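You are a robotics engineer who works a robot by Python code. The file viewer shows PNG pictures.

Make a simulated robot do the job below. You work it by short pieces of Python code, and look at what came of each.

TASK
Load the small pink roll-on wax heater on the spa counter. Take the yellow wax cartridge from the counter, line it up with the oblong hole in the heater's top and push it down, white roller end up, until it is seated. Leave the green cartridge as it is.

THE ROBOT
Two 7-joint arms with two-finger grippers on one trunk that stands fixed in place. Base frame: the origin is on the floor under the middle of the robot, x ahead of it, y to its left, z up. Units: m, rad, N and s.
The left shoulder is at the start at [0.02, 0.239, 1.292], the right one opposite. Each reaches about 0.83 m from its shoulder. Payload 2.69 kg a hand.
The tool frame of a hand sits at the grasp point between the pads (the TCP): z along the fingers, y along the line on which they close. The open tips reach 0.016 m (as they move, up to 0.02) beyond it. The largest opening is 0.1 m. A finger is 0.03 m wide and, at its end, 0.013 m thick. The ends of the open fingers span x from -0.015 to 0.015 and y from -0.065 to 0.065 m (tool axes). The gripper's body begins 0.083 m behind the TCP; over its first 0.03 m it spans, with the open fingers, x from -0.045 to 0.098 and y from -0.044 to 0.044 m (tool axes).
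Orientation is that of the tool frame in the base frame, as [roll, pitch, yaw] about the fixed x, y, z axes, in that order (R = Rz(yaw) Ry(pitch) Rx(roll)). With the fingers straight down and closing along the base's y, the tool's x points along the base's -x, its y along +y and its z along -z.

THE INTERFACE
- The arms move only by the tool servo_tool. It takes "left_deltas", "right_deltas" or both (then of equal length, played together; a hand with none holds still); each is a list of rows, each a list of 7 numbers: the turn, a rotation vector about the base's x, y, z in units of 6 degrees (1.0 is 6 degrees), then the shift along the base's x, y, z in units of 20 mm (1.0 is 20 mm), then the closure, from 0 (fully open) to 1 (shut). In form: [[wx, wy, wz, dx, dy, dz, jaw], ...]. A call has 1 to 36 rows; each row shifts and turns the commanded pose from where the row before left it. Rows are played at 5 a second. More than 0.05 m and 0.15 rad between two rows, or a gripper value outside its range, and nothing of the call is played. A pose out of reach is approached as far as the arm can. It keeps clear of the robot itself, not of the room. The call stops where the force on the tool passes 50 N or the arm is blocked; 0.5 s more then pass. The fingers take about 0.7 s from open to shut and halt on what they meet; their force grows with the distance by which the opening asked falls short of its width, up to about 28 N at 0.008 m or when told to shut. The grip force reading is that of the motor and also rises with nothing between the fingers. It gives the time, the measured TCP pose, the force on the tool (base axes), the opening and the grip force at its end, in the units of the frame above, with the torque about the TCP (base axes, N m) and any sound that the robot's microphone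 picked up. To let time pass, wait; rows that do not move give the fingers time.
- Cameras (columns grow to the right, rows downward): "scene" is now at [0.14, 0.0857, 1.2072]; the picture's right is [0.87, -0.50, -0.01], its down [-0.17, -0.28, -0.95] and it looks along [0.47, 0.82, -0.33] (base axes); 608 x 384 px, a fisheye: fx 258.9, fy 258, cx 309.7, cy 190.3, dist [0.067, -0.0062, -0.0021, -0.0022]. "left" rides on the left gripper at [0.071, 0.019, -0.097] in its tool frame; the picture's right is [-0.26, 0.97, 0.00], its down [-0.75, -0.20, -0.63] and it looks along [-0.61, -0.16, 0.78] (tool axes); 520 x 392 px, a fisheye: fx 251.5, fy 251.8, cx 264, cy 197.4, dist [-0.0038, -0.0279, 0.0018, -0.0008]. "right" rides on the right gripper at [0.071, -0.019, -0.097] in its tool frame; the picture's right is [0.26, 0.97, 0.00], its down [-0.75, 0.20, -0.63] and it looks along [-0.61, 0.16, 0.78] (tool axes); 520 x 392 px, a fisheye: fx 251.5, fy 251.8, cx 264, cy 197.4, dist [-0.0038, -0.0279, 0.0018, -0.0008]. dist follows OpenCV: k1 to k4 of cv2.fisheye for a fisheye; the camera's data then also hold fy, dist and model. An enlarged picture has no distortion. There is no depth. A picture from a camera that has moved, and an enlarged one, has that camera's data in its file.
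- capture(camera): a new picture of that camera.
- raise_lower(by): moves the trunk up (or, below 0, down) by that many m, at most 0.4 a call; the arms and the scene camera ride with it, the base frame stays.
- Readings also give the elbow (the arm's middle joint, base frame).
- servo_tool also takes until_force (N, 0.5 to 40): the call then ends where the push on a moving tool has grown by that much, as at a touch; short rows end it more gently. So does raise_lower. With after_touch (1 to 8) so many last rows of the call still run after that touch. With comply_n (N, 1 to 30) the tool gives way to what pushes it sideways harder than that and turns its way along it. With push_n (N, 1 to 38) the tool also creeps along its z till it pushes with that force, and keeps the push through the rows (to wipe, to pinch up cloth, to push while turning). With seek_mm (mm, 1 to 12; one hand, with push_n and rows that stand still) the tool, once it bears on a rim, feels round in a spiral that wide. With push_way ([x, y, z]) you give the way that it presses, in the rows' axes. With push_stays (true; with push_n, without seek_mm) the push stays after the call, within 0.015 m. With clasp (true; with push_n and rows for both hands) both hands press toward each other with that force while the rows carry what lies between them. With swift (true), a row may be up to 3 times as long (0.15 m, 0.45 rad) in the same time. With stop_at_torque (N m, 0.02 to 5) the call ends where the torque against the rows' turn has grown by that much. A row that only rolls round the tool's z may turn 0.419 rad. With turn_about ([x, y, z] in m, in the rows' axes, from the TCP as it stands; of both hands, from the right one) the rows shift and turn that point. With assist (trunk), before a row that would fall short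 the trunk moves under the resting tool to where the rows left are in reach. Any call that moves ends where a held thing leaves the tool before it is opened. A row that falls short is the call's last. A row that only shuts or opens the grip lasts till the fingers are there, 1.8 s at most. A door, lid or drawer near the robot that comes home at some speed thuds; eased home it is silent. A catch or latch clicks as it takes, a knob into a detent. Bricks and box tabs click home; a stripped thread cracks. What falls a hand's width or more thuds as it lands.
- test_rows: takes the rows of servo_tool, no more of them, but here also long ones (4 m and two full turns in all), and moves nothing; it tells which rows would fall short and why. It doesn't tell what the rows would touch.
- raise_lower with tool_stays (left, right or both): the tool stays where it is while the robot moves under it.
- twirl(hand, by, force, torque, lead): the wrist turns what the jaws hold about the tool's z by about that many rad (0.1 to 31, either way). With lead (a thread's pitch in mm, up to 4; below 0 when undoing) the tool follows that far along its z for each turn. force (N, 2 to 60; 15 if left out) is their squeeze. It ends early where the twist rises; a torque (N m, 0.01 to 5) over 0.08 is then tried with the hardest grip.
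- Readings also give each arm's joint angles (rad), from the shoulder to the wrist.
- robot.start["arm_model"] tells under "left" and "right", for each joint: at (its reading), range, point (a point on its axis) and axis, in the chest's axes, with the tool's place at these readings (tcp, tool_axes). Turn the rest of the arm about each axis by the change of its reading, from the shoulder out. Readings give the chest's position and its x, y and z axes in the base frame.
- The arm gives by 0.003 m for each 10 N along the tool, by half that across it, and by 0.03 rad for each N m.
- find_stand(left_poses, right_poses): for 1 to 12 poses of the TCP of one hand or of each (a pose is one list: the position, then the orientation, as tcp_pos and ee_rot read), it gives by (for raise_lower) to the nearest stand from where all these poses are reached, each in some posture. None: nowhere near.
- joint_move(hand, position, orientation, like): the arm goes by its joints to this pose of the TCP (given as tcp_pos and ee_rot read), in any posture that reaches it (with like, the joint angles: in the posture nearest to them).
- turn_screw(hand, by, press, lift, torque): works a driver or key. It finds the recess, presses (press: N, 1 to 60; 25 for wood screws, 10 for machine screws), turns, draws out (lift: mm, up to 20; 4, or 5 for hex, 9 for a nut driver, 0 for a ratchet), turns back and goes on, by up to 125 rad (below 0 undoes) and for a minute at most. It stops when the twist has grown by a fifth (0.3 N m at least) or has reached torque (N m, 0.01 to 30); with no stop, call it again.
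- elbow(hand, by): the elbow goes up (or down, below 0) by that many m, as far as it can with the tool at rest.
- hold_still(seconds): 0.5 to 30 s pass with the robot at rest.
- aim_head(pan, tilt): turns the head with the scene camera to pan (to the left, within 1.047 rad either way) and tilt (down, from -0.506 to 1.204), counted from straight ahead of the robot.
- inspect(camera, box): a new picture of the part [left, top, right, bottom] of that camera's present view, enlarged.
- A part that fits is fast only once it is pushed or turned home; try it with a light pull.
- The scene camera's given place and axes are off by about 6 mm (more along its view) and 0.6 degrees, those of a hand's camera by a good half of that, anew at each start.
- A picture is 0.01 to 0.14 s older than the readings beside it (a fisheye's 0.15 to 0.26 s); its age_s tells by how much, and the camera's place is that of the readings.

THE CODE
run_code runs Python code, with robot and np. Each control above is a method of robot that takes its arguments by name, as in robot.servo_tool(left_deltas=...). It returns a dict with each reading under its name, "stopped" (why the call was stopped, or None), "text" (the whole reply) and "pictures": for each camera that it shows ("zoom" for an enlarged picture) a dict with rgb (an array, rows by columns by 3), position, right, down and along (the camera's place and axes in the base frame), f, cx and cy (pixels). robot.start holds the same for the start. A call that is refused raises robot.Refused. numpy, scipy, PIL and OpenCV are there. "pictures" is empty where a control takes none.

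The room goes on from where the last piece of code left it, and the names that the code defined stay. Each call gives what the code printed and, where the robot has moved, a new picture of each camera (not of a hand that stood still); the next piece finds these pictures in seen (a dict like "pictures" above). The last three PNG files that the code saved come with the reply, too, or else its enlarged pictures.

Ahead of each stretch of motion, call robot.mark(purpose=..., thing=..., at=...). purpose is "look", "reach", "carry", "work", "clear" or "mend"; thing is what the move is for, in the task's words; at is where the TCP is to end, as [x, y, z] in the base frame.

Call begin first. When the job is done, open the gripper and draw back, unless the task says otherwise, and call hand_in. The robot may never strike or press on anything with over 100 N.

Request:
begin()

```text
The code runs in /workdir/runs/start0.
time: 0.0
left_tcp_pos: [0.3262, 0.4041, 1.1823]
left_ee_rot: [-3.14, 0.0, 3.139]
left_force: [0.0, 0.0, 1.2]
left_ft_torque: [0.01, 0.02, -0.01]
left_width: 0.1
left_grasp_force: 0.1
left_joint angles: [2.831, -0.023, -0.623, 2.168, 0.314, -0.744, -0.827]
left_elbow: [0.1409, 0.248, 1.5898]
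right_tcp_pos: [0.3601, 0.0543, 1.1791]
right_ee_rot: [-3.139, -0.002, -3.141]
right_force: [-1.4, 0.5, 0.2]
right_ft_torque: [0.01, 0.0, -0.03]
right_width: 0.1
right_grasp_force: 0.0
right_joint angles: [2.185, 0.056, 1.255, 1.747, 2.145, 1.246, -1.646]
right_elbow: [0.2911, -0.2284, 1.47]
trunk travel left (down, up): [-0.518, 0.172]
chest position: [0.0221, -0.0001, 1.2912]
chest axes: [[0.9999, -0.0003, -0.0172], [0.0003, 1.0, 0.0], [0.0172, 0.0, 0.9999]]
head pan, tilt: [1.051, 0.323]
at 0 s; pictures: scene, right, left
```

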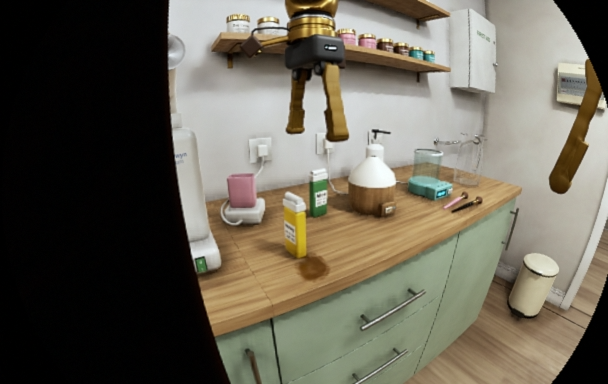

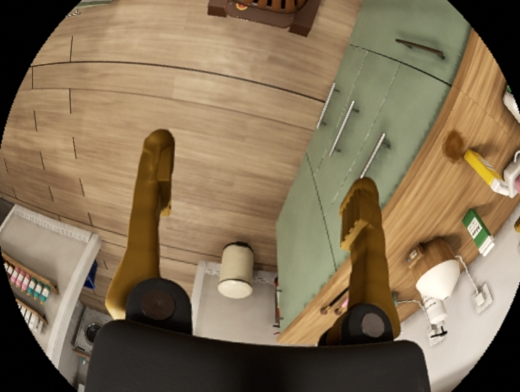

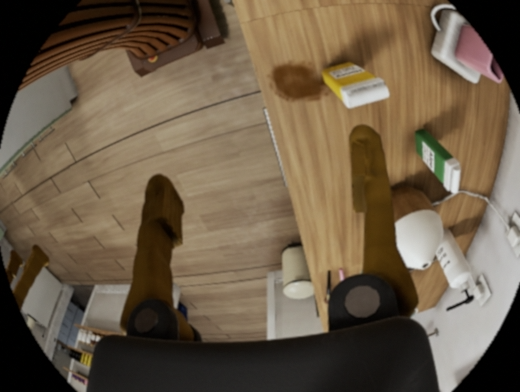

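```python
import cv2, json
from PIL import Image
print(robot.start.keys())
for k,p in robot.start['pictures'].items():
    print(k,{a:b for a,b in p.items() if a!='rgb'})
print(robot.start['arm_model'])
def save(p,name): Image.fromarray(np.asarray(p['rgb']).astype(np.uint8)).save(name)
z1=robot.inspect(camera='scene',box=[205,155,345,275])['pictures']['zoom']
z2=robot.inspect(camera='left',box=[410,0,520,100])['pictures']['zoom']
z3=robot.inspect(camera='left',box=[305,45,405,125])['pictures']['zoom']
for i,z in enumerate([z1,z2,z3]):
    save(z,f'z{i}.png'); print({a:b for a,b in z.items() if a!='rgb'},z['rgb'].shape)
```

```text
dict_keys(['stopped', 'text', 'time', 'left_tcp_pos', 'left_ee_rot', 'left_force', 'left_ft_torque', 'left_width', 'left_grasp_force', 'left_joint angles', 'left_elbow', 'right_tcp_pos', 'right_ee_rot', 'right_force', 'right_ft_torque', 'right_width', 'right_grasp_force', 'right_joint angles', 'right_elbow', 'trunk travel left (down, up)', 'chest position', 'chest axes', 'head pan, tilt', 'pictures', 'arm_model'])
scene {'position': array([0.14  , 0.0857, 1.2072]), 'right': array([ 0.8672, -0.4978, -0.0149]), 'down': array([-0.1744, -0.2753, -0.9454]), 'along': array([ 0.4665,  0.8224, -0.3256]), 'f': 258.9, 'cx': 309.7, 'cy': 190.3, 'fy': 258.0, 'dist': array([ 0.067 , -0.0062, -0.0021, -0.0022]), 'model': 'fisheye', 'age_s': 0.253}
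right {'position': array([0.2881, 0.0367, 1.2758]), 'right': array([-0.2573,  0.9664, -0.0026]), 'down': array([0.7517, 0.2017, 0.628 ]), 'along': array([ 0.6073,  0.1596, -0.7782]), 'f': 251.5, 'cx': 264.0, 'cy': 197.4, 'fy': 251.8, 'dist': array([-0.0038, -0.0279,  0.0018, -0.0008]), 'model': 'fisheye', 'age_s': 0.239}
left {'position': array([0.2546, 0.4232, 1.2805]), 'right': array([ 0.2601,  0.9655, -0.002 ]), 'down': array([ 0.7499, -0.2008,  0.6304]), 'along': array([ 0.6082, -0.1655, -0.7763]), 'f': 251.5, 'cx': 264.0, 'cy': 197.4, 'fy': 251.8, 'dist': array([-0.0038, -0.0279,  0.0018, -0.0008]), 'model': 'fisheye', 'age_s': 0.25}
{'left': {'at': [2.83023, -0.02304, -0.62238, 2.16787, 0.31346, -0.74281, -0.82746], 'range': [[-1.15192, 2.96706], [-0.40143, 2.56563], [-2.56563, 2.56563], [0.03491, 2.51327], [-2.86234, 2.86234], [-2.00713, 2.00713], [-3.00197, 3.00197]], 'point': [[-0.0023, 0.1697, 0.0004], [-0.0023, 0.2388, 0.0004], [0.0257, 0.2365, 0.093], [0.1143, 0.2486, 0.3023], [0.1804, 0.3049, 0.2533], [0.2782, 0.405, 0.1071], [0.2801, 0.4048, 0.0522]], 'axis': [[0.0, -1.0, 0.0], [-0.9571, 0.0, 0.2899], [-0.2898, 0.023, -0.9568], [-0.5525, 0.8123, 0.1869], [-0.4834, -0.495, 0.722], [0.735, -0.6775, 0.0276], [-0.0344, 0.0034, 0.9994]], 'slides': [False, False, False, False, False, False, False], 'tcp': [0.2853, 0.4043, -0.0977], 'tool_axes': [[-0.9994, 0.0011, -0.0344], [0.0012, 1.0, -0.0034], [0.0344, -0.0034, -0.9994]]}, 'right': {'at': [2.18498, 0.0555, 1.25576, 1.74655, 2.14431, 1.24564, -1.64532], 'range': [[-1.15192, 2.96706], [-0.40143, 2.56563], [-2.56563, 2.56563], [0.03491, 2.51327], [-2.86234, 2.86234], [-2.00713, 2.00713], [-3.00197, 3.00197]], 'point': [[-0.0023, -0.1698, 0.0004], [-0.0023, -0.2389, 0.0004], [0.0757, -0.2442, 0.0574], [0.2642, -0.2286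, 0.184], [0.2966, -0.1354, 0.1696], [0.313, 0.0557, 0.1052], [0.3148, 0.0556, 0.0502]], 'axis': [[0.0, -1.0, 0.0], [0.5903, 0.0, -0.8072], [0.8059, -0.0554, 0.5894], [-0.5474, 0.3093, 0.7776], [0.081, 0.9444, -0.3187], [-0.9967, 0.0742, -0.0334], [0.0334, -0.0019, -0.9994]], 'slides': [False, False, False, False, False, False, False], 'tcp': [0.3198, 0.0553, -0.0997], 'tool_axes': [[-0.9994, -0.0003, -0.0334], [-0.0002, 1.0, -0.0019], [0.0334, -0.0019, -0.9994]]}}
{'position': array([0.14  , 0.0857, 1.2072]), 'right': array([ 0.8672, -0.4978, -0.0149]), 'down': array([-0.1744, -0.2753, -0.9454]), 'along': array([ 0.4665,  0.8224, -0.3256]), 'f': 1052.8, 'cx': 459.3, 'cy': 193.2, 'age_s': 0.253} (608, 608, 3)
{'position': array([0.2546, 0.4232, 1.2805]), 'right': array([ 0.2601,  0.9655, -0.002 ]), 'down': array([ 0.7499, -0.2008,  0.6304]), 'along': array([ 0.6082, -0.1655, -0.7763]), 'f': 310.6, 'cx': -146.2, 'cy': 665.9, 'age_s': 0.25} (520, 520, 3)
{'position': array([0.2546, 0.4232, 1.2805]), 'right': array([ 0.2601,  0.9655, -0.002 ]), 'down': array([ 0.7499, -0.2008,  0.6304]), 'along': array([ 0.6082, -0.1655, -0.7763]), 'f': 886.6, 'cx': -150.4, 'cy': 753.9, 'age_s': 0.25} (520, 520, 3)
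at 0 s; pictures: z0.png, z1.png, z2.png
```

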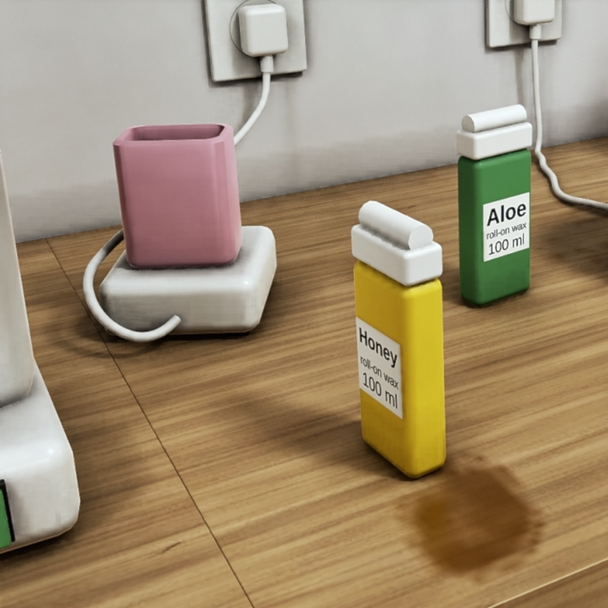

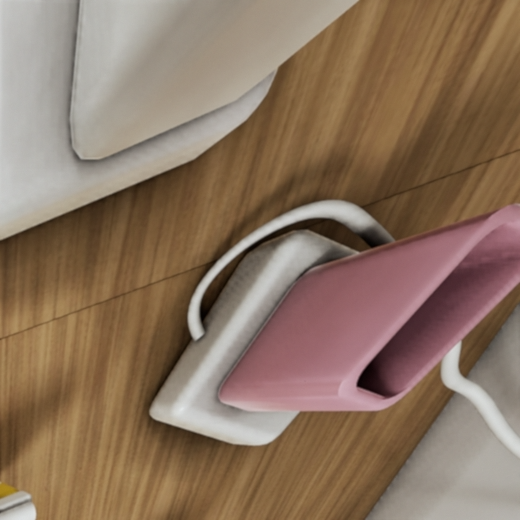

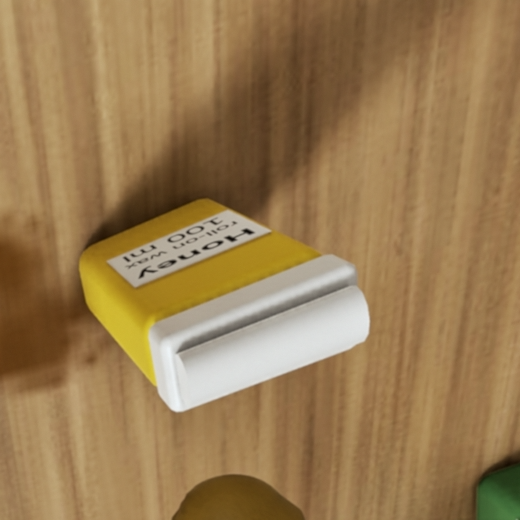

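```python
zs=robot.inspect(camera='scene',box=[260,188,332,260])['pictures']['zoom']
zh=robot.inspect(camera='scene',box=[210,163,276,229])['pictures']['zoom']
zr=robot.inspect(camera='right',box=[450,135,520,205])['pictures']['zoom']
for i,z in enumerate([zs,zh,zr]):
    save(z,f'z{i}.png'); print({a:b for a,b in z.items() if a!='rgb'},z['rgb'].shape)
```

```text
{'position': array([0.14  , 0.0857, 1.2072]), 'right': array([ 0.8672, -0.4978, -0.0149]), 'down': array([-0.1744, -0.2753, -0.9454]), 'along': array([ 0.4665,  0.8224, -0.3256]), 'f': 2115.9, 'cx': 419.8, 'cy': 18.8, 'age_s': 0.253} (608, 608, 3)
{'position': array([0.14  , 0.0857, 1.2072]), 'right': array([ 0.8672, -0.4978, -0.0149]), 'down': array([-0.1744, -0.2753, -0.9454]), 'along': array([ 0.4665,  0.8224, -0.3256]), 'f': 2229.0, 'cx': 899.2, 'cy': 252.0, 'age_s': 0.253} (608, 608, 3)
{'position': array([0.2881, 0.0367, 1.2758]), 'right': array([-0.2573,  0.9664, -0.0026]), 'down': array([0.7517, 0.2017, 0.628 ]), 'along': array([ 0.6073,  0.1596, -0.7782]), 'f': 542.8, 'cx': -503.3, 'cy': 370.1, 'age_s': 0.239} (520, 520, 3)
at 0 s; pictures: z0.png, z1.png, z2.png
```

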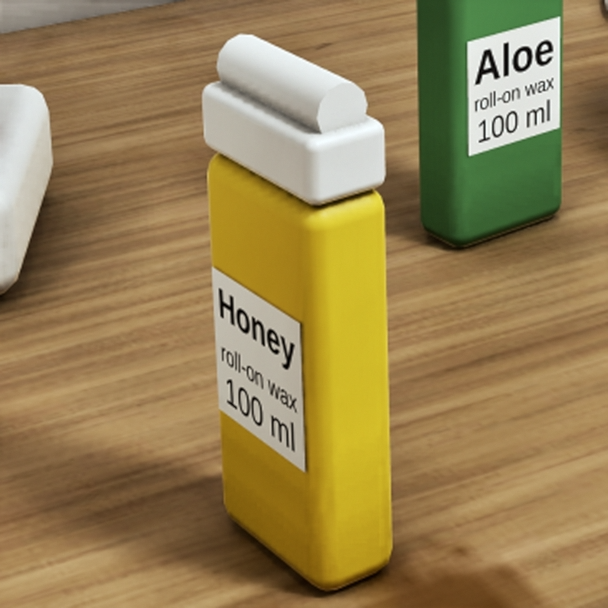

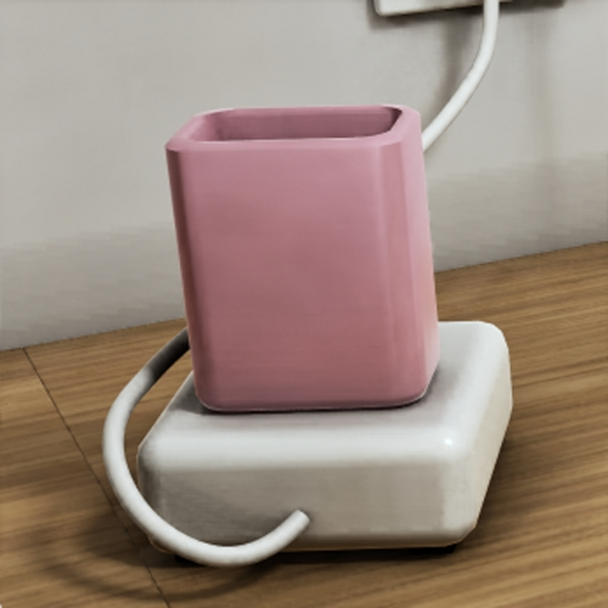

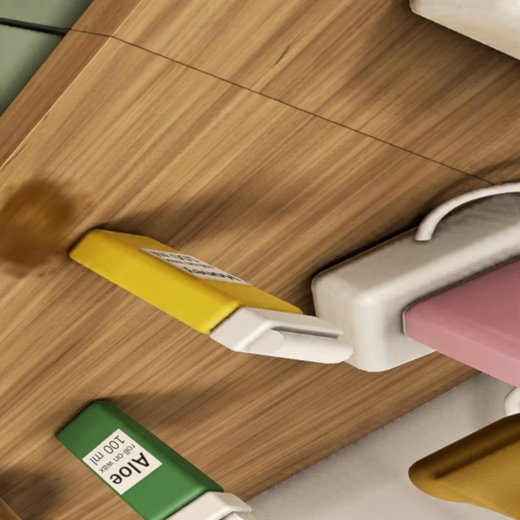

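```python
def ray(p,u,v):
    if p.get('model')=='fisheye':
        K=np.array([[p['f'],0,p['cx']],[0,p['fy'],p['cy']],[0,0,1]])
        x,y=cv2.fisheye.undistortPoints(np.array([[[u,v]]],float),K,np.array(p['dist']))[0,0]
    else:
        x=(u-p['cx'])/p['f']; y=(v-p['cy'])/p['f']
    d=x*np.array(p['right'])+y*np.array(p['down'])+np.array(p['along'])
    return np.array(p['position']),d/np.linalg.norm(d)
def proj(p,X):
    X=np.atleast_2d(X)-np.array(p['position'])
    c=np.stack([X@p['right'],X@p['down'],X@p['along']],1)
    if p.get('model')=='fisheye':
        r=np.hypot(c[:,0],c[:,1]); th=np.arctan2(r,c[:,2]); k=p['dist']
        td=th*(1+k[0]*th**2+k[1]*th**4+k[2]*th**6+k[3]*th**8)
        return np.stack([p['cx']+p['f']*td*c[:,0]/r,p['cy']+p['fy']*td*c[:,1]/r],1)
    return np.stack([p['cx']+p['f']*c[:,0]/c[:,2],p['cy']+p['f']*c[:,1]/c[:,2]],1)
def tri(*obs):
    A=np.zeros((3,3));b=np.zeros(3);rs=[]
    for p,u,v in obs:
        o,d=ray(p,u,v);M=np.eye(3)-np.outer(d,d);A+=M;b+=M@o;rs.append((o,M))
    X=np.linalg.solve(A,b)
    return X,[round(float(np.linalg.norm(M@(X-o))),4) for o,M in rs]
def onz(p,u,v,z):
    o,d=ray(p,u,v);return o+d*(z-o[2])/d[2]
np.set_printoptions(precision=4,suppress=True)
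for n,a,b in [('TL',(212,267),(271,231)),('TR',(302,322),(135,288)),('BR',(305,472),(107,262)),('BL',(221,410),(229,209))]:
    print(n,tri((zs,*a),(z3,*b)))
print('cord',tri((zh,303,517),(z2,198,337)),tri((zh,303,517),(z2,198,337),(zr,423,238)))
print('roller near end top',tri((zs,343,81),(z3,186,395)))
print('bottom corner',tri((zs,322,590),(z3,83,252)), tri((zs,322,590),(z3,83,252),(zr,90,230)))
print('heater top front right',tri((zh,383,145),(z2,358,373)))
print('heater top front left',tri((zh,180,151),(z2,492,224)))
```

```text
TL (array([0.3318, 0.5324, 0.9756]), [0.0003, 0.0003])
TR (array([0.3366, 0.4919, 0.9766]), [0.0004, 0.0004])
BR (array([0.3365, 0.4924, 0.9359]), [0.0001, 0.0001])
BL (array([0.3322, 0.5333, 0.9344]), [0.0007, 0.0007])
cord (array([0.2816, 0.7033, 0.9172]), [0.0014, 0.0014]) (array([0.2817, 0.702 , 0.9196]), [0.0022, 0.0016, 0.0023])
roller near end top (array([0.3496, 0.4903, 1.0358]), [0.0006, 0.0006])
bottom corner (array([0.3389, 0.4906, 0.9026]), [0.0003, 0.0003]) (array([0.3388, 0.4905, 0.9051]), [0.002, 0.0008, 0.0025])
heater top front right (array([0.3184, 0.7186, 1.0239]), [0.0038, 0.0038])
heater top front left (array([0.2674, 0.7444, 1.0238]), [0.0014, 0.0014])
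at 0 s; pictures: none, as the robot has not moved
```

```python
S0=robot.start['pictures']['scene'];L0=robot.start['pictures']['left'];R0=robot.start['pictures']['right']
print('wall',onz(zh,25,347,0.902),onz(zh,600,243,0.902),onz(z1,600,139,0.902))
za=robot.inspect(camera='scene',box=[160,0,320,160])['pictures']['zoom']
zb=robot.inspect(camera='scene',box=[130,110,300,280])['pictures']['zoom']
save(za,'z0.png');save(zb,'z1.png')
Image.fromarray(S0['rgb']).resize((1216,768),Image.LANCZOS).save('z2.png')
```

```text
wall [0.2408 0.9384 0.902 ] [0.4748 0.9354 0.902 ] [0.7871 0.9283 0.902 ]
at 0 s; pictures: z0.png, z1.png, z2.png
```

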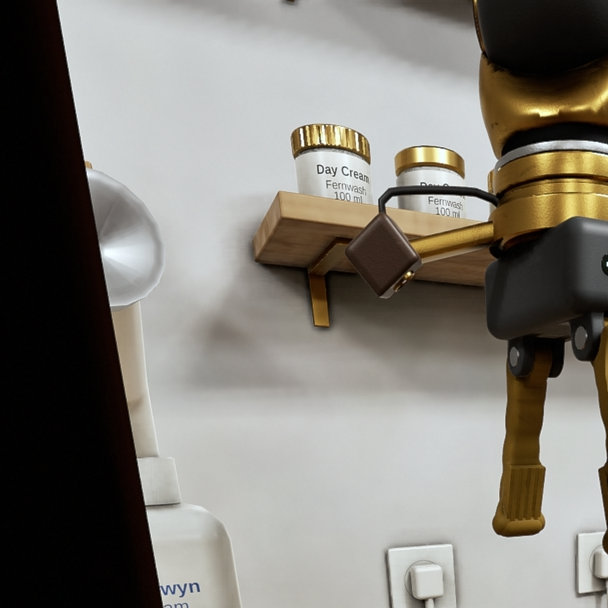

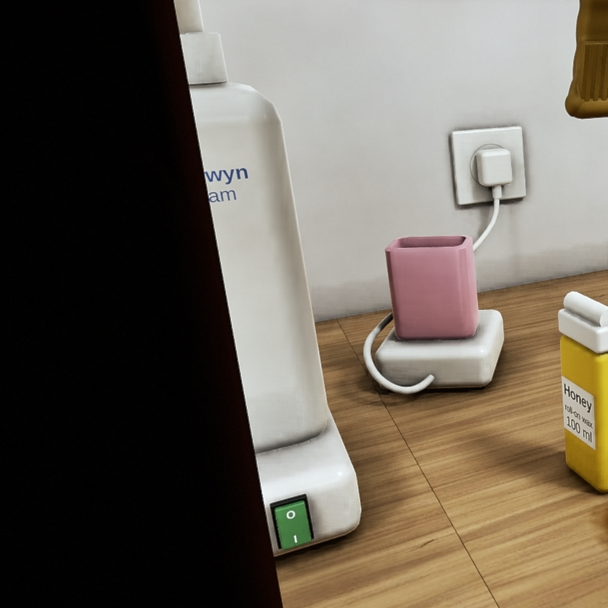

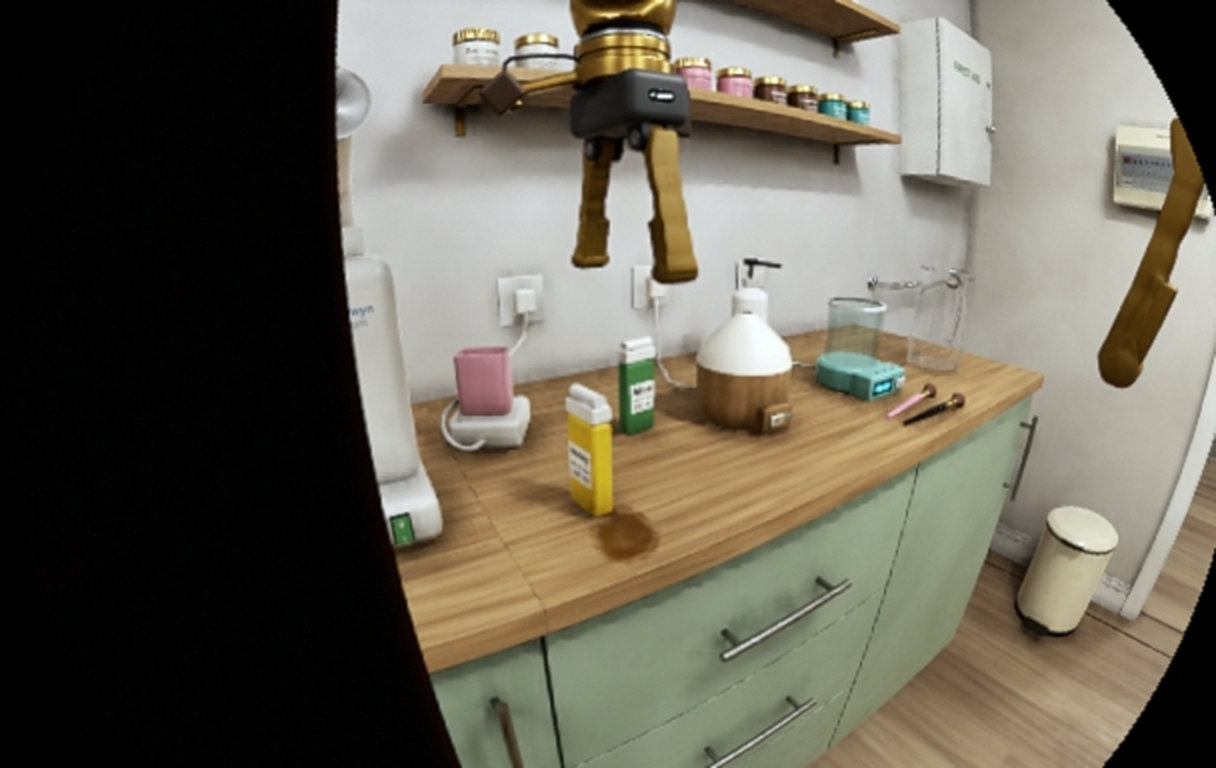

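```python
def ony(p,u,v,y):
    o,d=ray(p,u,v);return o+d*(y-o[1])/d[1]
b=ony(za,254,261,0.936);t=ony(za,252,239,0.936);print('shelf back',b,t)
print('shelf front',onz(za,281,217,b[2]),onz(za,279,191,t[2]))
b2=ony(S0,420,72,0.93);print(b2, onz(S0,450,71.5,b[2]))
print('steamer base',onz(zb,355,535,0.902),onz(zb,280,556,0.902), onz(z2,195,160,0.93),onz(z2,0,240,0.93),onz(z2,275,85,0.93))
print('steamer corner',tri((zb,322,435),(z2,85,158)))
for y in (0.3,0.35,0.4,0.45,0.5,0.55,0.6,0.65):
    print(y,'nozzle right',ony(za,165,255,y),'top',ony(za,92,168,y),'bot',ony(za,115,308,y),'body top',ony(za,200,506,y))
print('green',onz(zs,455,247,0.902),onz(zs,558,218,0.902))
from scipy.spatial.transform import Rotation as Rot
def down(yaw_deg): # yaw of tool x
    return [np.pi,0,np.radians(yaw_deg)]
for nm,y1,y2 in [('A',96.7,153),('B',-83.3,-27),('C',186.7,243)]:
    r=robot.find_stand(left_poses=[[0.346,0.514,1.01]+down(y1),[0.30,0.745,1.15]+down(y2),[0.30,0.745,1.04]+down(y2)])
    print(nm,r['text'])
```

```text
shelf back [0.2801 0.936  1.3889] [0.281  0.936  1.4081]
shelf front [0.2795 0.7777 1.3889] [0.2812 0.7812 1.4081]
[1.2672 0.93   1.3846] [1.3177 0.7849 1.3889]
steamer base [0.1838 0.5307 0.902 ] [0.1402 0.5333 0.902 ] [0.191  0.6605 0.93  ] [0.1911 0.5437 0.93  ] [0.1756 0.6952 0.93  ]
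steamer corner (array([0.1779, 0.5841, 0.9496]), [0.0009, 0.0009])
0.3 nozzle right [0.1553 0.3    1.2523] top [0.1435 0.3    1.2682] bot [0.1427 0.3    1.2401] body top [0.1533 0.3    1.1941]
0.35 nozzle right [0.1588 0.35   1.2628] top [0.1443 0.35   1.2824] bot [0.1433 0.35   1.2478] body top [0.1565 0.35   1.1911]
0.4 nozzle right [0.1624 0.4    1.2734] top [0.1452 0.4    1.2966] bot [0.1439 0.4    1.2555] body top [0.1596 0.4    1.1881]
0.45 nozzle right [0.166  0.45   1.2839] top [0.146  0.45   1.3108] bot [0.1445 0.45   1.2632] body top [0.1627 0.45   1.185 ]
0.5 nozzle right [0.1695 0.5    1.2944] top [0.1468 0.5    1.325 ] bot [0.1451 0.5    1.2709] body top [0.1658 0.5    1.182 ]
0.55 nozzle right [0.1731 0.55   1.305 ] top [0.1476 0.55   1.3393] bot [0.1457 0.55   1.2785] body top [0.1689 0.55   1.1789]
0.6 nozzle right [0.1766 0.6    1.3155] top [0.1484 0.6    1.3535] bot [0.1464 0.6    1.2862] body top [0.172  0.6    1.1759]
0.65 nozzle right [0.1802 0.65   1.326 ] top [0.1493 0.65   1.3677] bot [0.147  0.65   1.2939] body top [0.1751 0.65   1.1728]
green [0.4697 0.6453 0.902 ] [0.5121 0.6468 0.902 ]
A by: 0.0
B by: 0.0
C by: 0.0
at 0 s; pictures: scene
```

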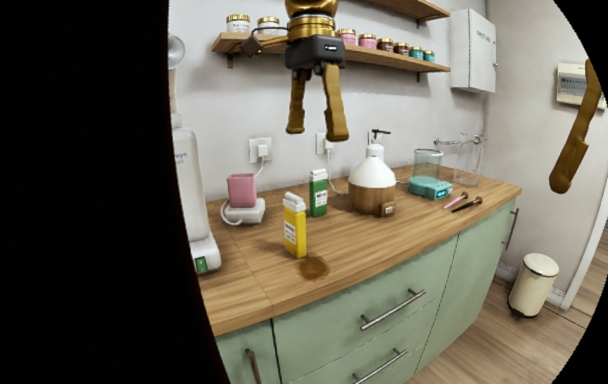

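```python
zn=robot.inspect(camera='scene',box=[135,25,245,135])['pictures']['zoom']
zl=robot.inspect(camera='left',box=[330,0,470,60])['pictures']['zoom']
zr2=robot.inspect(camera='right',box=[440,40,520,140])['pictures']['zoom']
save(zn,'z0.png');save(zl,'z1.png');save(zr2,'z2.png')
def Rtool(yaw,lean):
    # yaw of tool x; lean>0: wrist leans toward the tool's +x side
    return Rot.from_euler('z',yaw,degrees=True)*Rot.from_euler('y',lean,degrees=True)*Rot.from_euler('x',np.pi)
def row(p0,R0_,p1,R1,jaw):
    return list((R1*R0_.inv()).as_rotvec()/np.radians(6))+list((np.array(p1)-np.array(p0))/0.02)+[jaw]
P0=np.array(robot.start['left_tcp_pos']);Q0=Rot.from_euler('xyz',robot.start['left_ee_rot'])
print(Rtool(-83.3,20).as_matrix())
W=[(P0,Q0),([0.346,0.49,1.10],Rtool(-83.3,20)),([0.346,0.514,1.01],Rtool(-83.3,20)),([0.30,0.745,1.15],Rtool(-27,20)),([0.30,0.745,1.04],Rtool(-27,20))]
rows=[row(*W[i],*W[i+1],0) for i in range(len(W)-1)]
r=robot.test_rows(left_deltas=rows);print(r['text'],r.keys())
```

```text
[[ 0.1096 -0.9932 -0.0399]
 [-0.9333 -0.1167  0.3397]
 [-0.342   0.     -0.9397]]
every row is in reach dict_keys(['stopped', 'text', 'every row is in reach', 'pictures'])
at 0 s; pictures: scene, z0.png, z1.png, z2.png
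```

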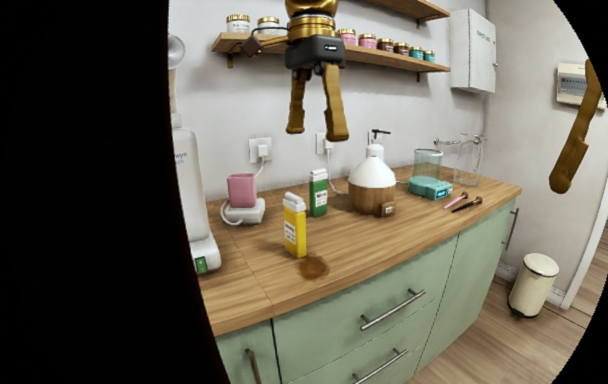

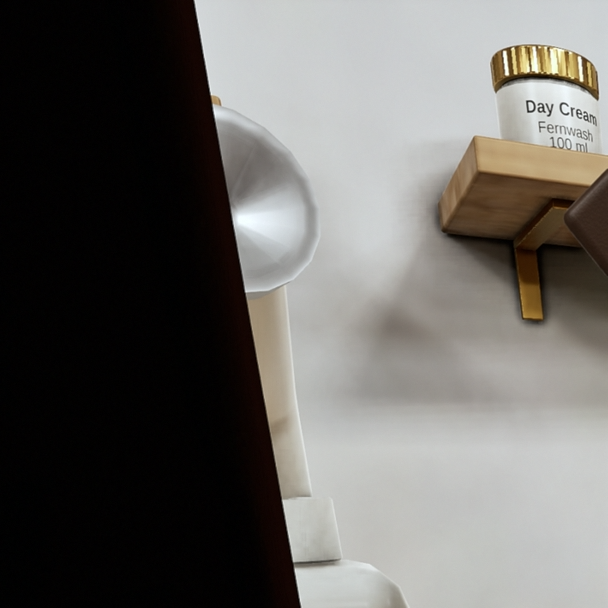

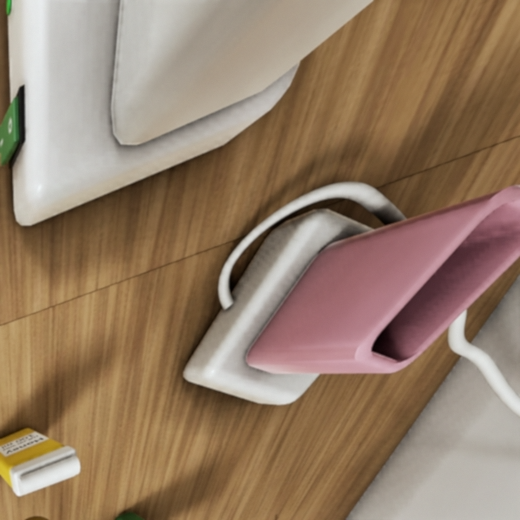

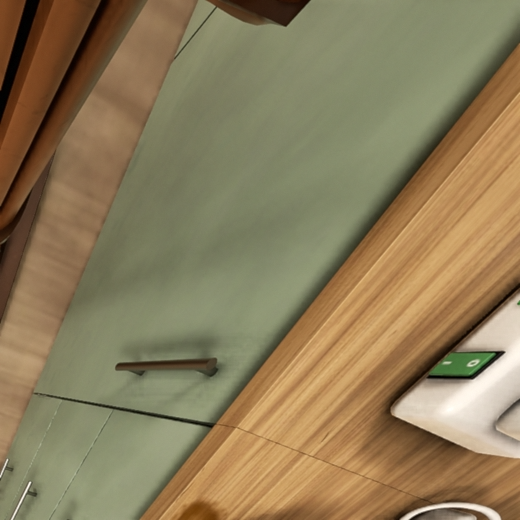

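```python
zn0=robot.inspect(camera='scene',box=[150,20,220,90])['pictures']['zoom']
robot.mark(purpose='look',thing='wax heater and the steamer and shelf beside it',at=list(P0))
r=robot.aim_head(pan=0.85,tilt=0.08);print(r['text'])
S1=robot.capture(camera='scene')['pictures']['scene']
print({a:b for a,b in S1.items() if a!='rgb'})
Image.fromarray(S1['rgb']).resize((1216,768),Image.LANCZOS).save('z2.png')
```

```text
time: 1.2
left_tcp_pos: [0.3257, 0.4031, 1.1808]
left_ee_rot: [-3.139, -0.002, 3.139]
left_force: [-0.6, 0.5, 0.6]
left_ft_torque: [0.01, 0.0, 0.01]
left_width: 0.1
left_grasp_force: 0.0
left_joint angles: [2.829, -0.024, -0.618, 2.171, 0.316, -0.74, -0.826]
left_elbow: [0.1429, 0.2487, 1.5884]
right_tcp_pos: [0.3599, 0.0545, 1.1788]
right_ee_rot: [-3.139, -0.002, -3.141]
right_force: [0.3, -0.7, 0.1]
right_ft_torque: [0.0, -0.02, 0.01]
right_width: 0.1
right_grasp_force: 0.0
right_joint angles: [2.183, 0.059, 1.253, 1.751, 2.143, 1.244, -1.646]
right_elbow: [0.2888, -0.231, 1.4719]
trunk travel left (down, up): [-0.518, 0.172]
chest position: [0.0221, -0.0001, 1.2912]
chest axes: [[0.9999, -0.0003, -0.0173], [0.0003, 1.0, 0.0], [0.0173, 0.0, 0.9999]]
head pan, tilt: [0.799, 0.082]
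cut short: leg 1
{'position': array([0.1593, 0.0699, 1.2307]), 'right': array([ 0.7167, -0.6972, -0.0123]), 'down': array([-0.0743, -0.0587, -0.9955]), 'along': array([ 0.6934,  0.7144, -0.0939]), 'f': 258.9, 'cx': 309.7, 'cy': 190.3, 'fy': 258.0, 'dist': array([ 0.067 , -0.0062, -0.0021, -0.0022]), 'model': 'fisheye', 'age_s': 0.221}
at 1 s; pictures: scene, z2.png
```

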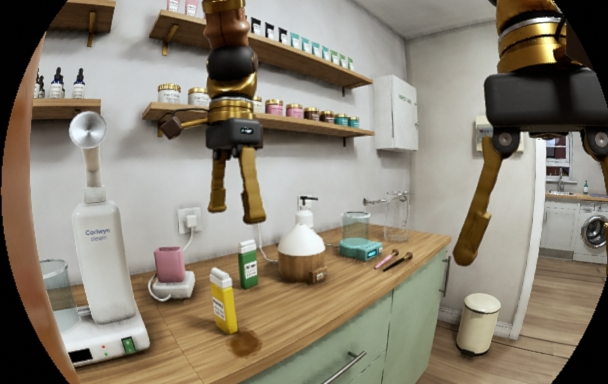

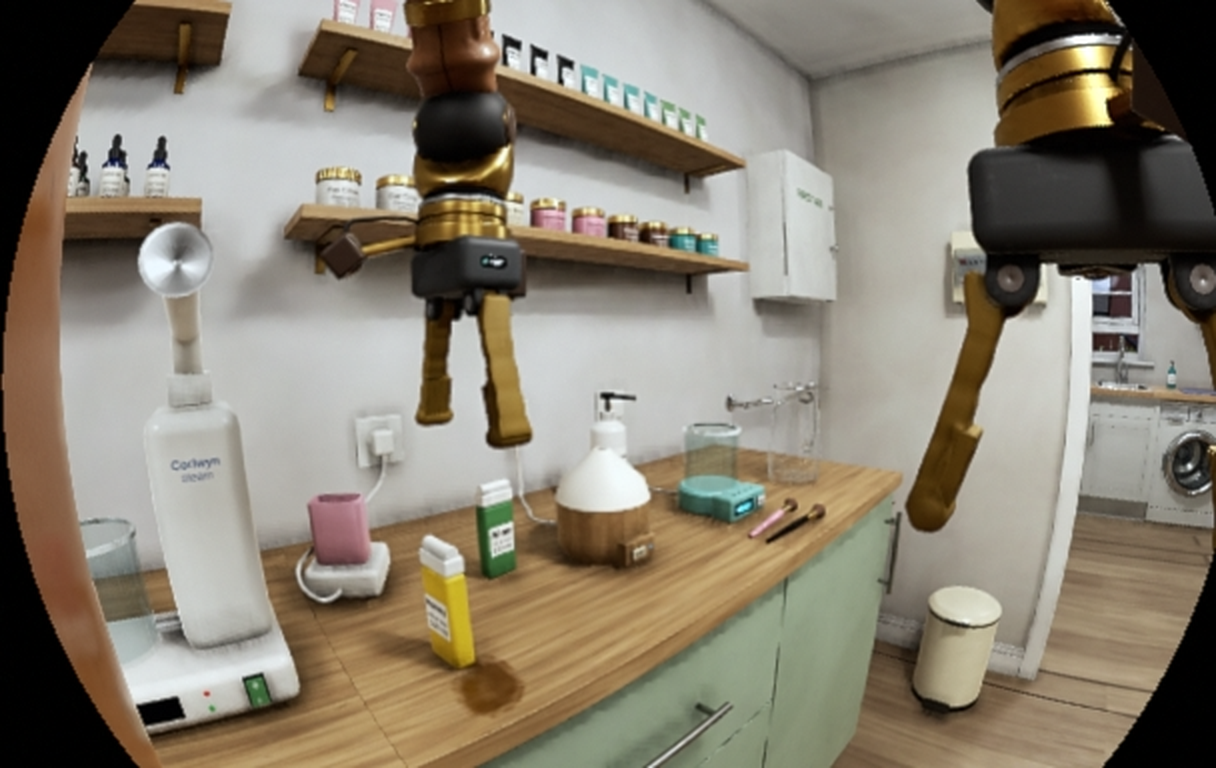

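```python
zn1=robot.inspect(camera='scene',box=[60,95,170,205])['pictures']['zoom']
zh1=robot.inspect(camera='scene',box=[138,238,204,304])['pictures']['zoom']
save(zn0,'z0.png');save(zn1,'z1.png');save(zh1,'z2.png')
print({a:b for a,b in zn1.items() if a!='rgb'})
```

```text
{'position': array([0.1593, 0.0699, 1.2307]), 'right': array([ 0.7167, -0.6972, -0.0123]), 'down': array([-0.0743, -0.0587, -0.9955]), 'along': array([ 0.6934,  0.7144, -0.0939]), 'f': 757.4, 'cx': 1052.0, 'cy': 475.9, 'age_s': 0.221}
at 1 s; pictures: z0.png, z1.png, z2.png
```

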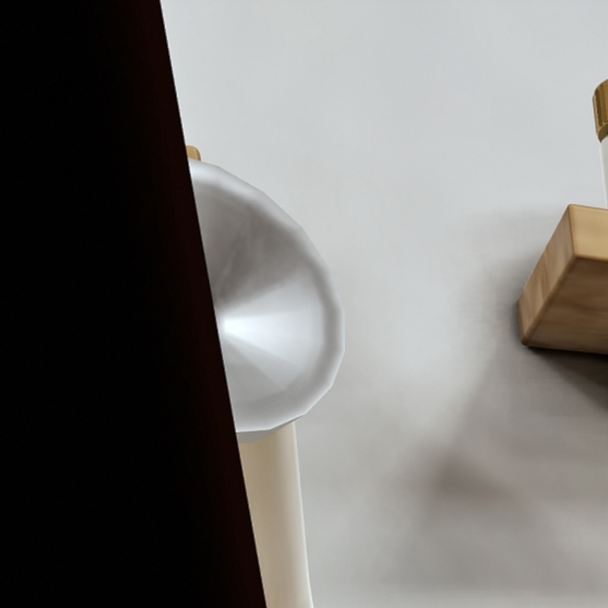

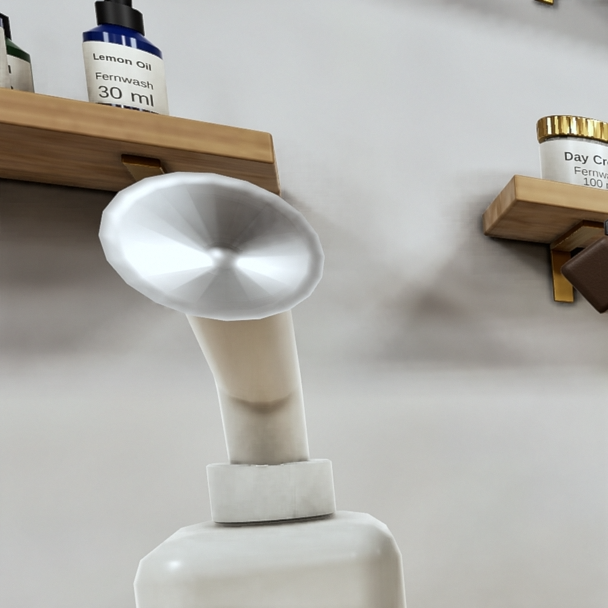

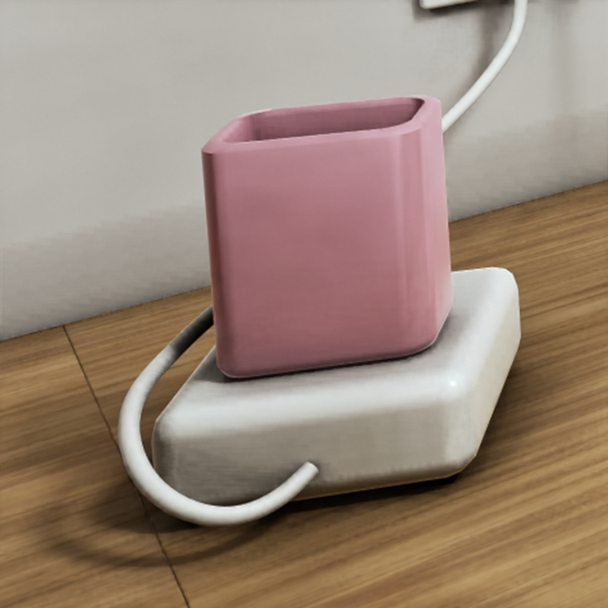

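```python
print('nozzle',tri((zn0,224,323),(zn1,219,256)))
print('shelf front top',tri((zn0,569,205),(zn1,515,176)))
print('shelf back bot',tri((zn0,521,342),(zn1,484,233)))
print('collar',tri((zn,331,499),(zn1,331,460)))
print('cord',tri((zh,303,517),(zh1,313,469)))
print('wall seam',tri((zh,25,347),(zh1,64,324)))
for y in (0.4,0.45,0.5): print(ony(zn1,99,230,y),ony(zn1,324,260,y),ony(zn1,219,256,y),ony(zn1,190,172,y))
print('pole',ony(zn1,220,400,0.63),ony(zn1,302,390,0.63))
AM=robot.start['arm_model']['left']
def fk(q,chest=np.array([0.0221,-0.0001,1.2912]),cax=np.array([[0.9999,-0.0003,-0.0173],[0.0003,1,0],[0.0173,0,0.9999]])):
    R=np.eye(3);t=np.zeros(3);pts=[]
    for i in range(7):
        p=np.array(AM['point'][i]);a=np.array(AM['axis'][i])
        pts.append(R@p+t)
        Ri=Rot.from_rotvec(a/np.linalg.norm(a)*(q[i]-AM['at'][i])).as_matrix()
        t=t+R@(p-Ri@p);R=R@Ri
    tcp=R@np.array(AM['tcp'])+t;T=R@np.array(AM['tool_axes']).T
    C=cax.T
    return np.array(pts)@C.T+chest,C@tcp+chest,C@T
q0=np.array(r['left_joint angles']);print(fk(q0))
```

```text
nozzle (array([0.1431, 0.4256, 1.2791]), [0.0016, 0.0016])
shelf front top (array([0.2914, 0.8299, 1.4216]), [0.0005, 0.0005])
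shelf back bot (array([0.2999, 1.0525, 1.4142]), [0.0, 0.0])
collar (array([0.1646, 0.6646, 1.2044]), [0.0002, 0.0002])
cord (array([0.2913, 0.7387, 0.9001]), [0.0, 0.0])
wall seam (array([0.2513, 1.0296, 0.8698]), [0.0005, 0.0005])
[0.1215 0.4    1.2809] [0.1654 0.4    1.2782] [0.1432 0.4    1.2767] [0.1394 0.4    1.2996]
[0.1158 0.45   1.2885] [0.1663 0.45   1.2854] [0.1407 0.45   1.2836] [0.1363 0.45   1.31  ]
[0.1101 0.5    1.2961] [0.1672 0.5    1.2926] [0.1383 0.5    1.2906] [0.1333 0.5    1.3204]
pole [0.1267 0.63   1.238 ] [0.1562 0.63   1.2431]
(array([[0.0199, 0.1696, 1.2916],
       [0.0199, 0.2387, 1.2916],
       [0.0496, 0.2363, 1.3837],
       [0.1421, 0.248 , 1.5913],
       [0.2074, 0.304 , 1.5408],
       [0.3025, 0.4034, 1.3924],
       [0.3034, 0.4031, 1.3374]]), array([0.3059, 0.4024, 1.1874]), array([[-0.9999,  0.0019,  0.0164],
       [ 0.0019,  1.    , -0.0047],
       [-0.0164, -0.0047, -0.9999]]))
at 1 s; pictures: none, as the robot has not moved
```

```python
OFF=np.array([-0.02,0,0.005])
lo=np.array(AM['range'])[:,0];hi=np.array(AM['range'])[:,1]
def fk2(q,h=0):
    pts,t,T=fk(q,chest=np.array([0.0221,-0.0001,1.2912+h]));return pts,t+T@OFF,T
def ik(q,p,R,h,it=30):
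    q=q.copy()
    for _ in range(it):
        _,t,T=fk2(q,h);e=np.r_[np.array(p)-t,0.3*Rot.from_matrix(R.as_matrix()@T.T).as_rotvec()]
        if np.linalg.norm(e)<2e-4:break
        J=np.zeros((6,7))
        for j in range(7):
            dq=q.copy();dq[j]+=1e-4;_,t2,T2=fk2(dq,h);J[:,j]=np.r_[t2-t,0.3*Rot.from_matrix(T2@T.T).as_rotvec()]/1e-4
        q=np.clip(q+J.T@np.linalg.solve(J@J.T+1e-4*np.eye(6),e),lo+0.02,hi-0.02)
    return q,np.linalg.norm(e)
def dbox(P,a,b): return np.linalg.norm(np.maximum(np.maximum(np.array(a)-P,P-np.array(b)),0),axis=1)
def dseg(P,a,b):
    a=np.array(a);b=np.array(b);s=np.clip((P-a)@(b-a)/((b-a)@(b-a)),0,1);return np.linalg.norm(P-a-s[:,None]*(b-a),axis=1)
def clear(q,h):
    pts,t,T=fk2(q,h);P=[];Rr=[]
    ch=list(pts[1:])+[t+T@np.array([0.02,0,-0.11])]
    rad=[0.055,0.05,0.05,0.042,0.042,0.045]
    for i in range(len(ch)-1):
        for s in np.linspace(0,1,10):P.append(ch[i]*(1-s)+ch[i+1]*s);Rr.append(rad[i])
    P.append(t+T@np.array([0.08,0.02,-0.11]));Rr.append(0.03)
    P=np.array(P);Rr=np.array(Rr)
    return dict(noz=round(float(min(dseg(P,[0.143,0.41,1.278],[0.141,0.63,1.245])-Rr-0.024)),3),
      body=round(float(min(dbox(P,[0.09,0.58,0.9],[0.18,0.69,1.2])-Rr)),3),
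      shelf=round(float(min(dbox(P,[0.275,0.775,1.385],[1.3,0.94,1.47])-Rr)),3))
def sim(W,H,q=q0,verbose=True):
    out=[]
    for i in range(len(W)-1):
        rv=(W[i+1][1]*W[i][1].inv()).as_rotvec();m={}
        for s in np.linspace(0,1,9)[1:]:
            h=H[i]*(1-s)+H[i+1]*s
            q,e=ik(q,np.array(W[i][0])*(1-s)+np.array(W[i+1][0])*s,Rot.from_rotvec(rv*s)*W[i][1],h)
            for k,v in clear(q,h).items():m[k]=min(m.get(k,9),v)
        if verbose:print('   ',i,'err %.3f'%e,np.round(q,2),'elb',np.round(fk2(q,h)[0][3],3),m)
    return q
for nm,y1,lean in [('B',-83.3,20),('B',-83.3,10),('C',186.7,15),('C',186.7,30)]:
    for h in (0,0.1,0.16):
        print(nm,lean,h)
        y2=y1+56
        sim([(P0,Q0),([0.346,0.514,1.015],Rtool(y1,lean)),([0.30,0.745,1.15],Rtool(y2,lean)),([0.30,0.745,1.05],Rtool(y2,lean))],[0,h,h,h])
```

```text
B 20 0
    0 err 0.000 [ 2.06 -0.11 -0.73  1.97  1.1  -0.38  0.33] elb [0.315 0.224 1.424] {'noz': 0.046, 'body': 0.158, 'shelf': 0.328}
    1 err 0.000 [ 1.84  0.52 -1.36  0.84  0.82 -1.41  1.4 ] elb [0.278 0.423 1.356] {'noz': 0.017, 'body': 0.129, 'shelf': 0.042}
    2 err 0.000 [ 1.65  0.54 -1.22  0.84  0.89 -1.27  1.44] elb [0.283 0.428 1.302] {'noz': 0.001, 'body': 0.128, 'shelf': 0.05}
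B 20 0.1
    0 err 0.000 [ 1.87  0.05 -0.55  1.82  1.27 -0.17  0.2 ] elb [0.334 0.271 1.461] {'noz': 0.046, 'body': 0.158, 'shelf': 0.328}
    1 err 0.000 [ 1.63  0.53 -1.25  0.84  0.94 -1.28  1.42] elb [0.284 0.426 1.398] {'noz': 0.066, 'body': 0.129, 'shelf': 0.042}
    2 err 0.000 [ 1.38  0.61 -1.11  0.64  1.01 -1.21  1.55] elb [0.263 0.444 1.332] {'noz': 0.019, 'body': 0.128, 'shelf': 0.05}
B 20 0.16
    0 err 0.000 [ 1.71  0.1  -0.49  1.69  1.43 -0.12  0.09] elb [0.34  0.285 1.47 ] {'noz': 0.046, 'body': 0.158, 'shelf': 0.328}
    1 err 0.000 [ 1.48  0.56 -1.19  0.75  1.02 -1.24  1.48] elb [0.276 0.434 1.417] {'noz': 0.092, 'body': 0.129, 'shelf': 0.042}
    2 err 0.002 [ 1.11  0.76 -1.05  0.19  1.09 -1.26  1.77] elb [0.207 0.479 1.342] {'noz': 0.019, 'body': 0.104, 'shelf': 0.05}
B 10 0
    0 err 0.000 [ 2.12  0.02 -0.74  1.92  1.04 -0.51  0.29] elb [0.306 0.265 1.442] {'noz': 0.048, 'body': 0.154, 'shelf': 0.316}
    1 err 0.000 [ 1.95  0.56 -1.3   0.88  0.85 -1.39  1.33] elb [0.263 0.434 1.379] {'noz': 0.019, 'body': 0.117, 'shelf': 0.022}
    2 err 0.000 [ 1.76  0.59 -1.15  0.9   0.93 -1.23  1.34] elb [0.271 0.441 1.327] {'noz': -0.002, 'body': 0.114, 'shelf': 0.029}
B 10 0.1
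    0 err 0.000 [ 1.93  0.18 -0.55  1.79  1.15 -0.31  0.2 ] elb [0.323 0.313 1.478] {'noz': 0.048, 'body': 0.154, 'shelf': 0.316}
    1 err 0.000 [ 1.75  0.59 -1.17  0.9   0.95 -1.24  1.33] elb [0.272 0.44  1.425] {'noz': 0.076, 'body': 0.117, 'shelf': 0.022}
    2 err 0.000 [ 1.5   0.65 -1.    0.74  1.02 -1.14  1.4 ] elb [0.259 0.454 1.358] {'noz': 0.031, 'body': 0.114, 'shelf': 0.029}
B 10 0.16
    0 err 0.000 [ 1.78  0.26 -0.45  1.66  1.2  -0.23  0.16] elb [0.327 0.333 1.489] {'noz': 0.048, 'body': 0.155, 'shelf': 0.314}
    1 err 0.000 [ 1.61  0.62 -1.07  0.83  1.   -1.17  1.36] elb [0.268 0.447 1.446] {'noz': 0.107, 'body': 0.117, 'shelf': 0.022}
    2 err 0.000 [ 1.26  0.72 -0.9   0.49  1.07 -1.14  1.52] elb [0.231 0.469 1.366] {'noz': 0.042, 'body': 0.114, 'shelf': 0.029}
C 15 0
    0 err 0.000 [ 2.59  0.66 -0.59  2.04  0.32 -0.09 -1.06] elb [0.169 0.449 1.487] {'noz': 0.043, 'body': 0.053, 'shelf': 0.249}
    1 err 0.000 [ 2.43  0.52 -1.09  1.43  0.61 -0.76 -0.37] elb [0.206 0.421 1.485] {'noz': 0.039, 'body': 0.015, 'shelf': 0.061}
    2 err 0.000 [ 2.29  0.66 -0.91  1.43  0.66 -0.55 -0.42] elb [0.213 0.454 1.437] {'noz': 0.041, 'body': 0.024, 'shelf': 0.066}
C 15 0.1
    0 err 0.000 [ 2.28  0.88 -0.35  1.9   0.28  0.08 -1.1 ] elb [0.187 0.495 1.499] {'noz': 0.048, 'body': 0.053, 'shelf': 0.215}
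    1 err 0.000 [ 2.28  0.65 -0.92  1.43  0.69 -0.56 -0.44] elb [0.215 0.453 1.536] {'noz': 0.039, 'body': 0.015, 'shelf': 0.061}
    2 err 0.000 [ 2.05  0.8  -0.68  1.33  0.71 -0.41 -0.47] elb [0.217 0.484 1.468] {'noz': 0.046, 'body': 0.024, 'shelf': 0.066}
C 15 0.16
    0 err 0.000 [ 2.01  0.98 -0.14  1.77  0.25  0.13 -1.12] elb [0.192 0.508 1.501] {'noz': 0.048, 'body': 0.053, 'shelf': 0.205}
    1 err 0.000 [ 2.15  0.74 -0.79  1.38  0.72 -0.46 -0.47] elb [0.218 0.472 1.557] {'noz': 0.039, 'body': 0.015, 'shelf': 0.061}
    2 err 0.000 [ 1.83  0.87 -0.5   1.2   0.74 -0.36 -0.48] elb [0.217 0.494 1.477] {'noz': 0.046, 'body': 0.024, 'shelf': 0.066}
C 30 0
    0 err 0.000 [ 2.91  0.97 -0.71  2.15  0.18  0.21 -1.2 ] elb [0.079 0.516 1.448] {'noz': -0.026, 'body': 0.04, 'shelf': 0.234}
    1 err 0.000 [ 2.59  0.51 -1.01  1.68  0.7  -0.29 -0.55] elb [0.174 0.417 1.513] {'noz': -0.022, 'body': -0.0, 'shelf': 0.113}
    2 err 0.000 [ 2.52  0.75 -0.83  1.66  0.69 -0.03 -0.63] elb [0.164 0.474 1.46 ] {'noz': 0.027, 'body': 0.015, 'shelf': 0.119}
C 30 0.1
    0 err 0.000 [ 2.56  1.26 -0.45  1.98  0.06  0.33 -1.25] elb [0.089 0.55  1.449] {'noz': -0.023, 'body': 0.036, 'shelf': 0.211}
    1 err 0.000 [ 2.52  0.75 -0.83  1.66  0.75 -0.03 -0.69] elb [0.165 0.474 1.56 ] {'noz': -0.018, 'body': -0.0, 'shelf': 0.113}
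    2 err 0.000 [ 2.33  1.01 -0.55  1.54  0.68  0.15 -0.74] elb [0.151 0.521 1.482] {'noz': 0.026, 'body': 0.015, 'shelf': 0.119}
C 30 0.16
    0 err 0.000 [ 1.95  1.38  0.13  1.83  0.    0.35 -1.29] elb [0.09  0.555 1.448] {'noz': -0.024, 'body': 0.035, 'shelf': 0.207}
    1 err 0.000 [ 2.45  0.92 -0.68  1.6   0.83  0.1  -0.85] elb [0.152 0.507 1.575] {'noz': -0.023, 'body': -0.0, 'shelf': 0.113}
    2 err 0.000 [ 2.07  1.17 -0.24  1.41  0.74  0.23 -0.9 ] elb [0.138 0.538 1.484] {'noz': 0.023, 'body': 0.015, 'shelf': 0.119}
at 1 s; pictures: none, as the robot has not moved
```

```python
robot.mark(purpose='reach',thing='yellow wax cartridge',at=[0.3465,0.514,1.018])
r=robot.raise_lower(by=0.12,tool_stays='left');print(r['text'])
print(clear(np.array(r['left_joint angles']),r['chest position'][2]-1.2912))
```

```text
time: 3.5
left_tcp_pos: [0.3258, 0.4015, 1.1813]
left_ee_rot: [-3.139, -0.002, 3.139]
left_force: [0.1, 0.7, -0.8]
left_ft_torque: [0.01, -0.01, 0.01]
left_width: 0.1
left_grasp_force: 0.0
left_joint angles: [2.576, 0.195, -0.497, 2.225, 0.375, -0.342, -0.876]
left_elbow: [0.2119, 0.3147, 1.6612]
right_tcp_pos: [0.3604, 0.0541, 1.2982]
right_ee_rot: [-3.137, -0.002, -3.141]
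right_force: [0.2, 0.2, 0.2]
right_ft_torque: [0.0, 0.0, -0.01]
right_width: 0.1
right_grasp_force: 0.1
right_joint angles: [2.189, 0.058, 1.251, 1.758, 2.147, 1.237, -1.642]
right_elbow: [0.2912, -0.2281, 1.5925]
trunk travel left (down, up): [-0.638, 0.052]
chest position: [0.0249, 0.0006, 1.4111]
chest axes: [[0.9999, -0.0002, -0.0173], [0.0002, 1.0, -0.0002], [0.0173, 0.0002, 0.9999]]
head pan, tilt: [0.799, 0.082]
{'noz': 0.049, 'body': 0.163, 'shelf': 0.33}
at 4 s; pictures: scene, right
```

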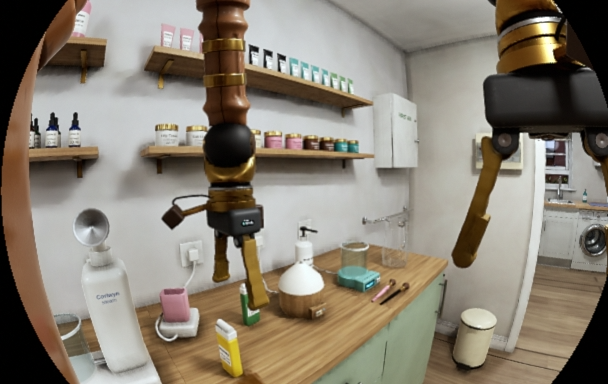

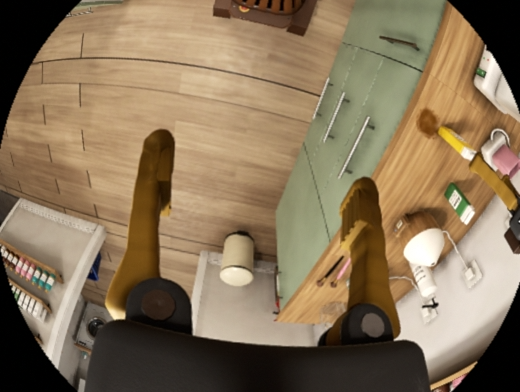

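```python
S2=seen['scene']
zn2=robot.inspect(camera='scene',box=[60,140,180,260])['pictures']['zoom']
zh2=robot.inspect(camera='scene',box=[144,280,208,344])['pictures']['zoom']
zs2=robot.inspect(camera='scene',box=[196,314,262,380])['pictures']['zoom']
save(zn2,'z0.png');save(zh2,'z1.png');save(zs2,'z2.png')
```

```text
at 4 s; pictures: z0.png, z1.png, z2.png
```

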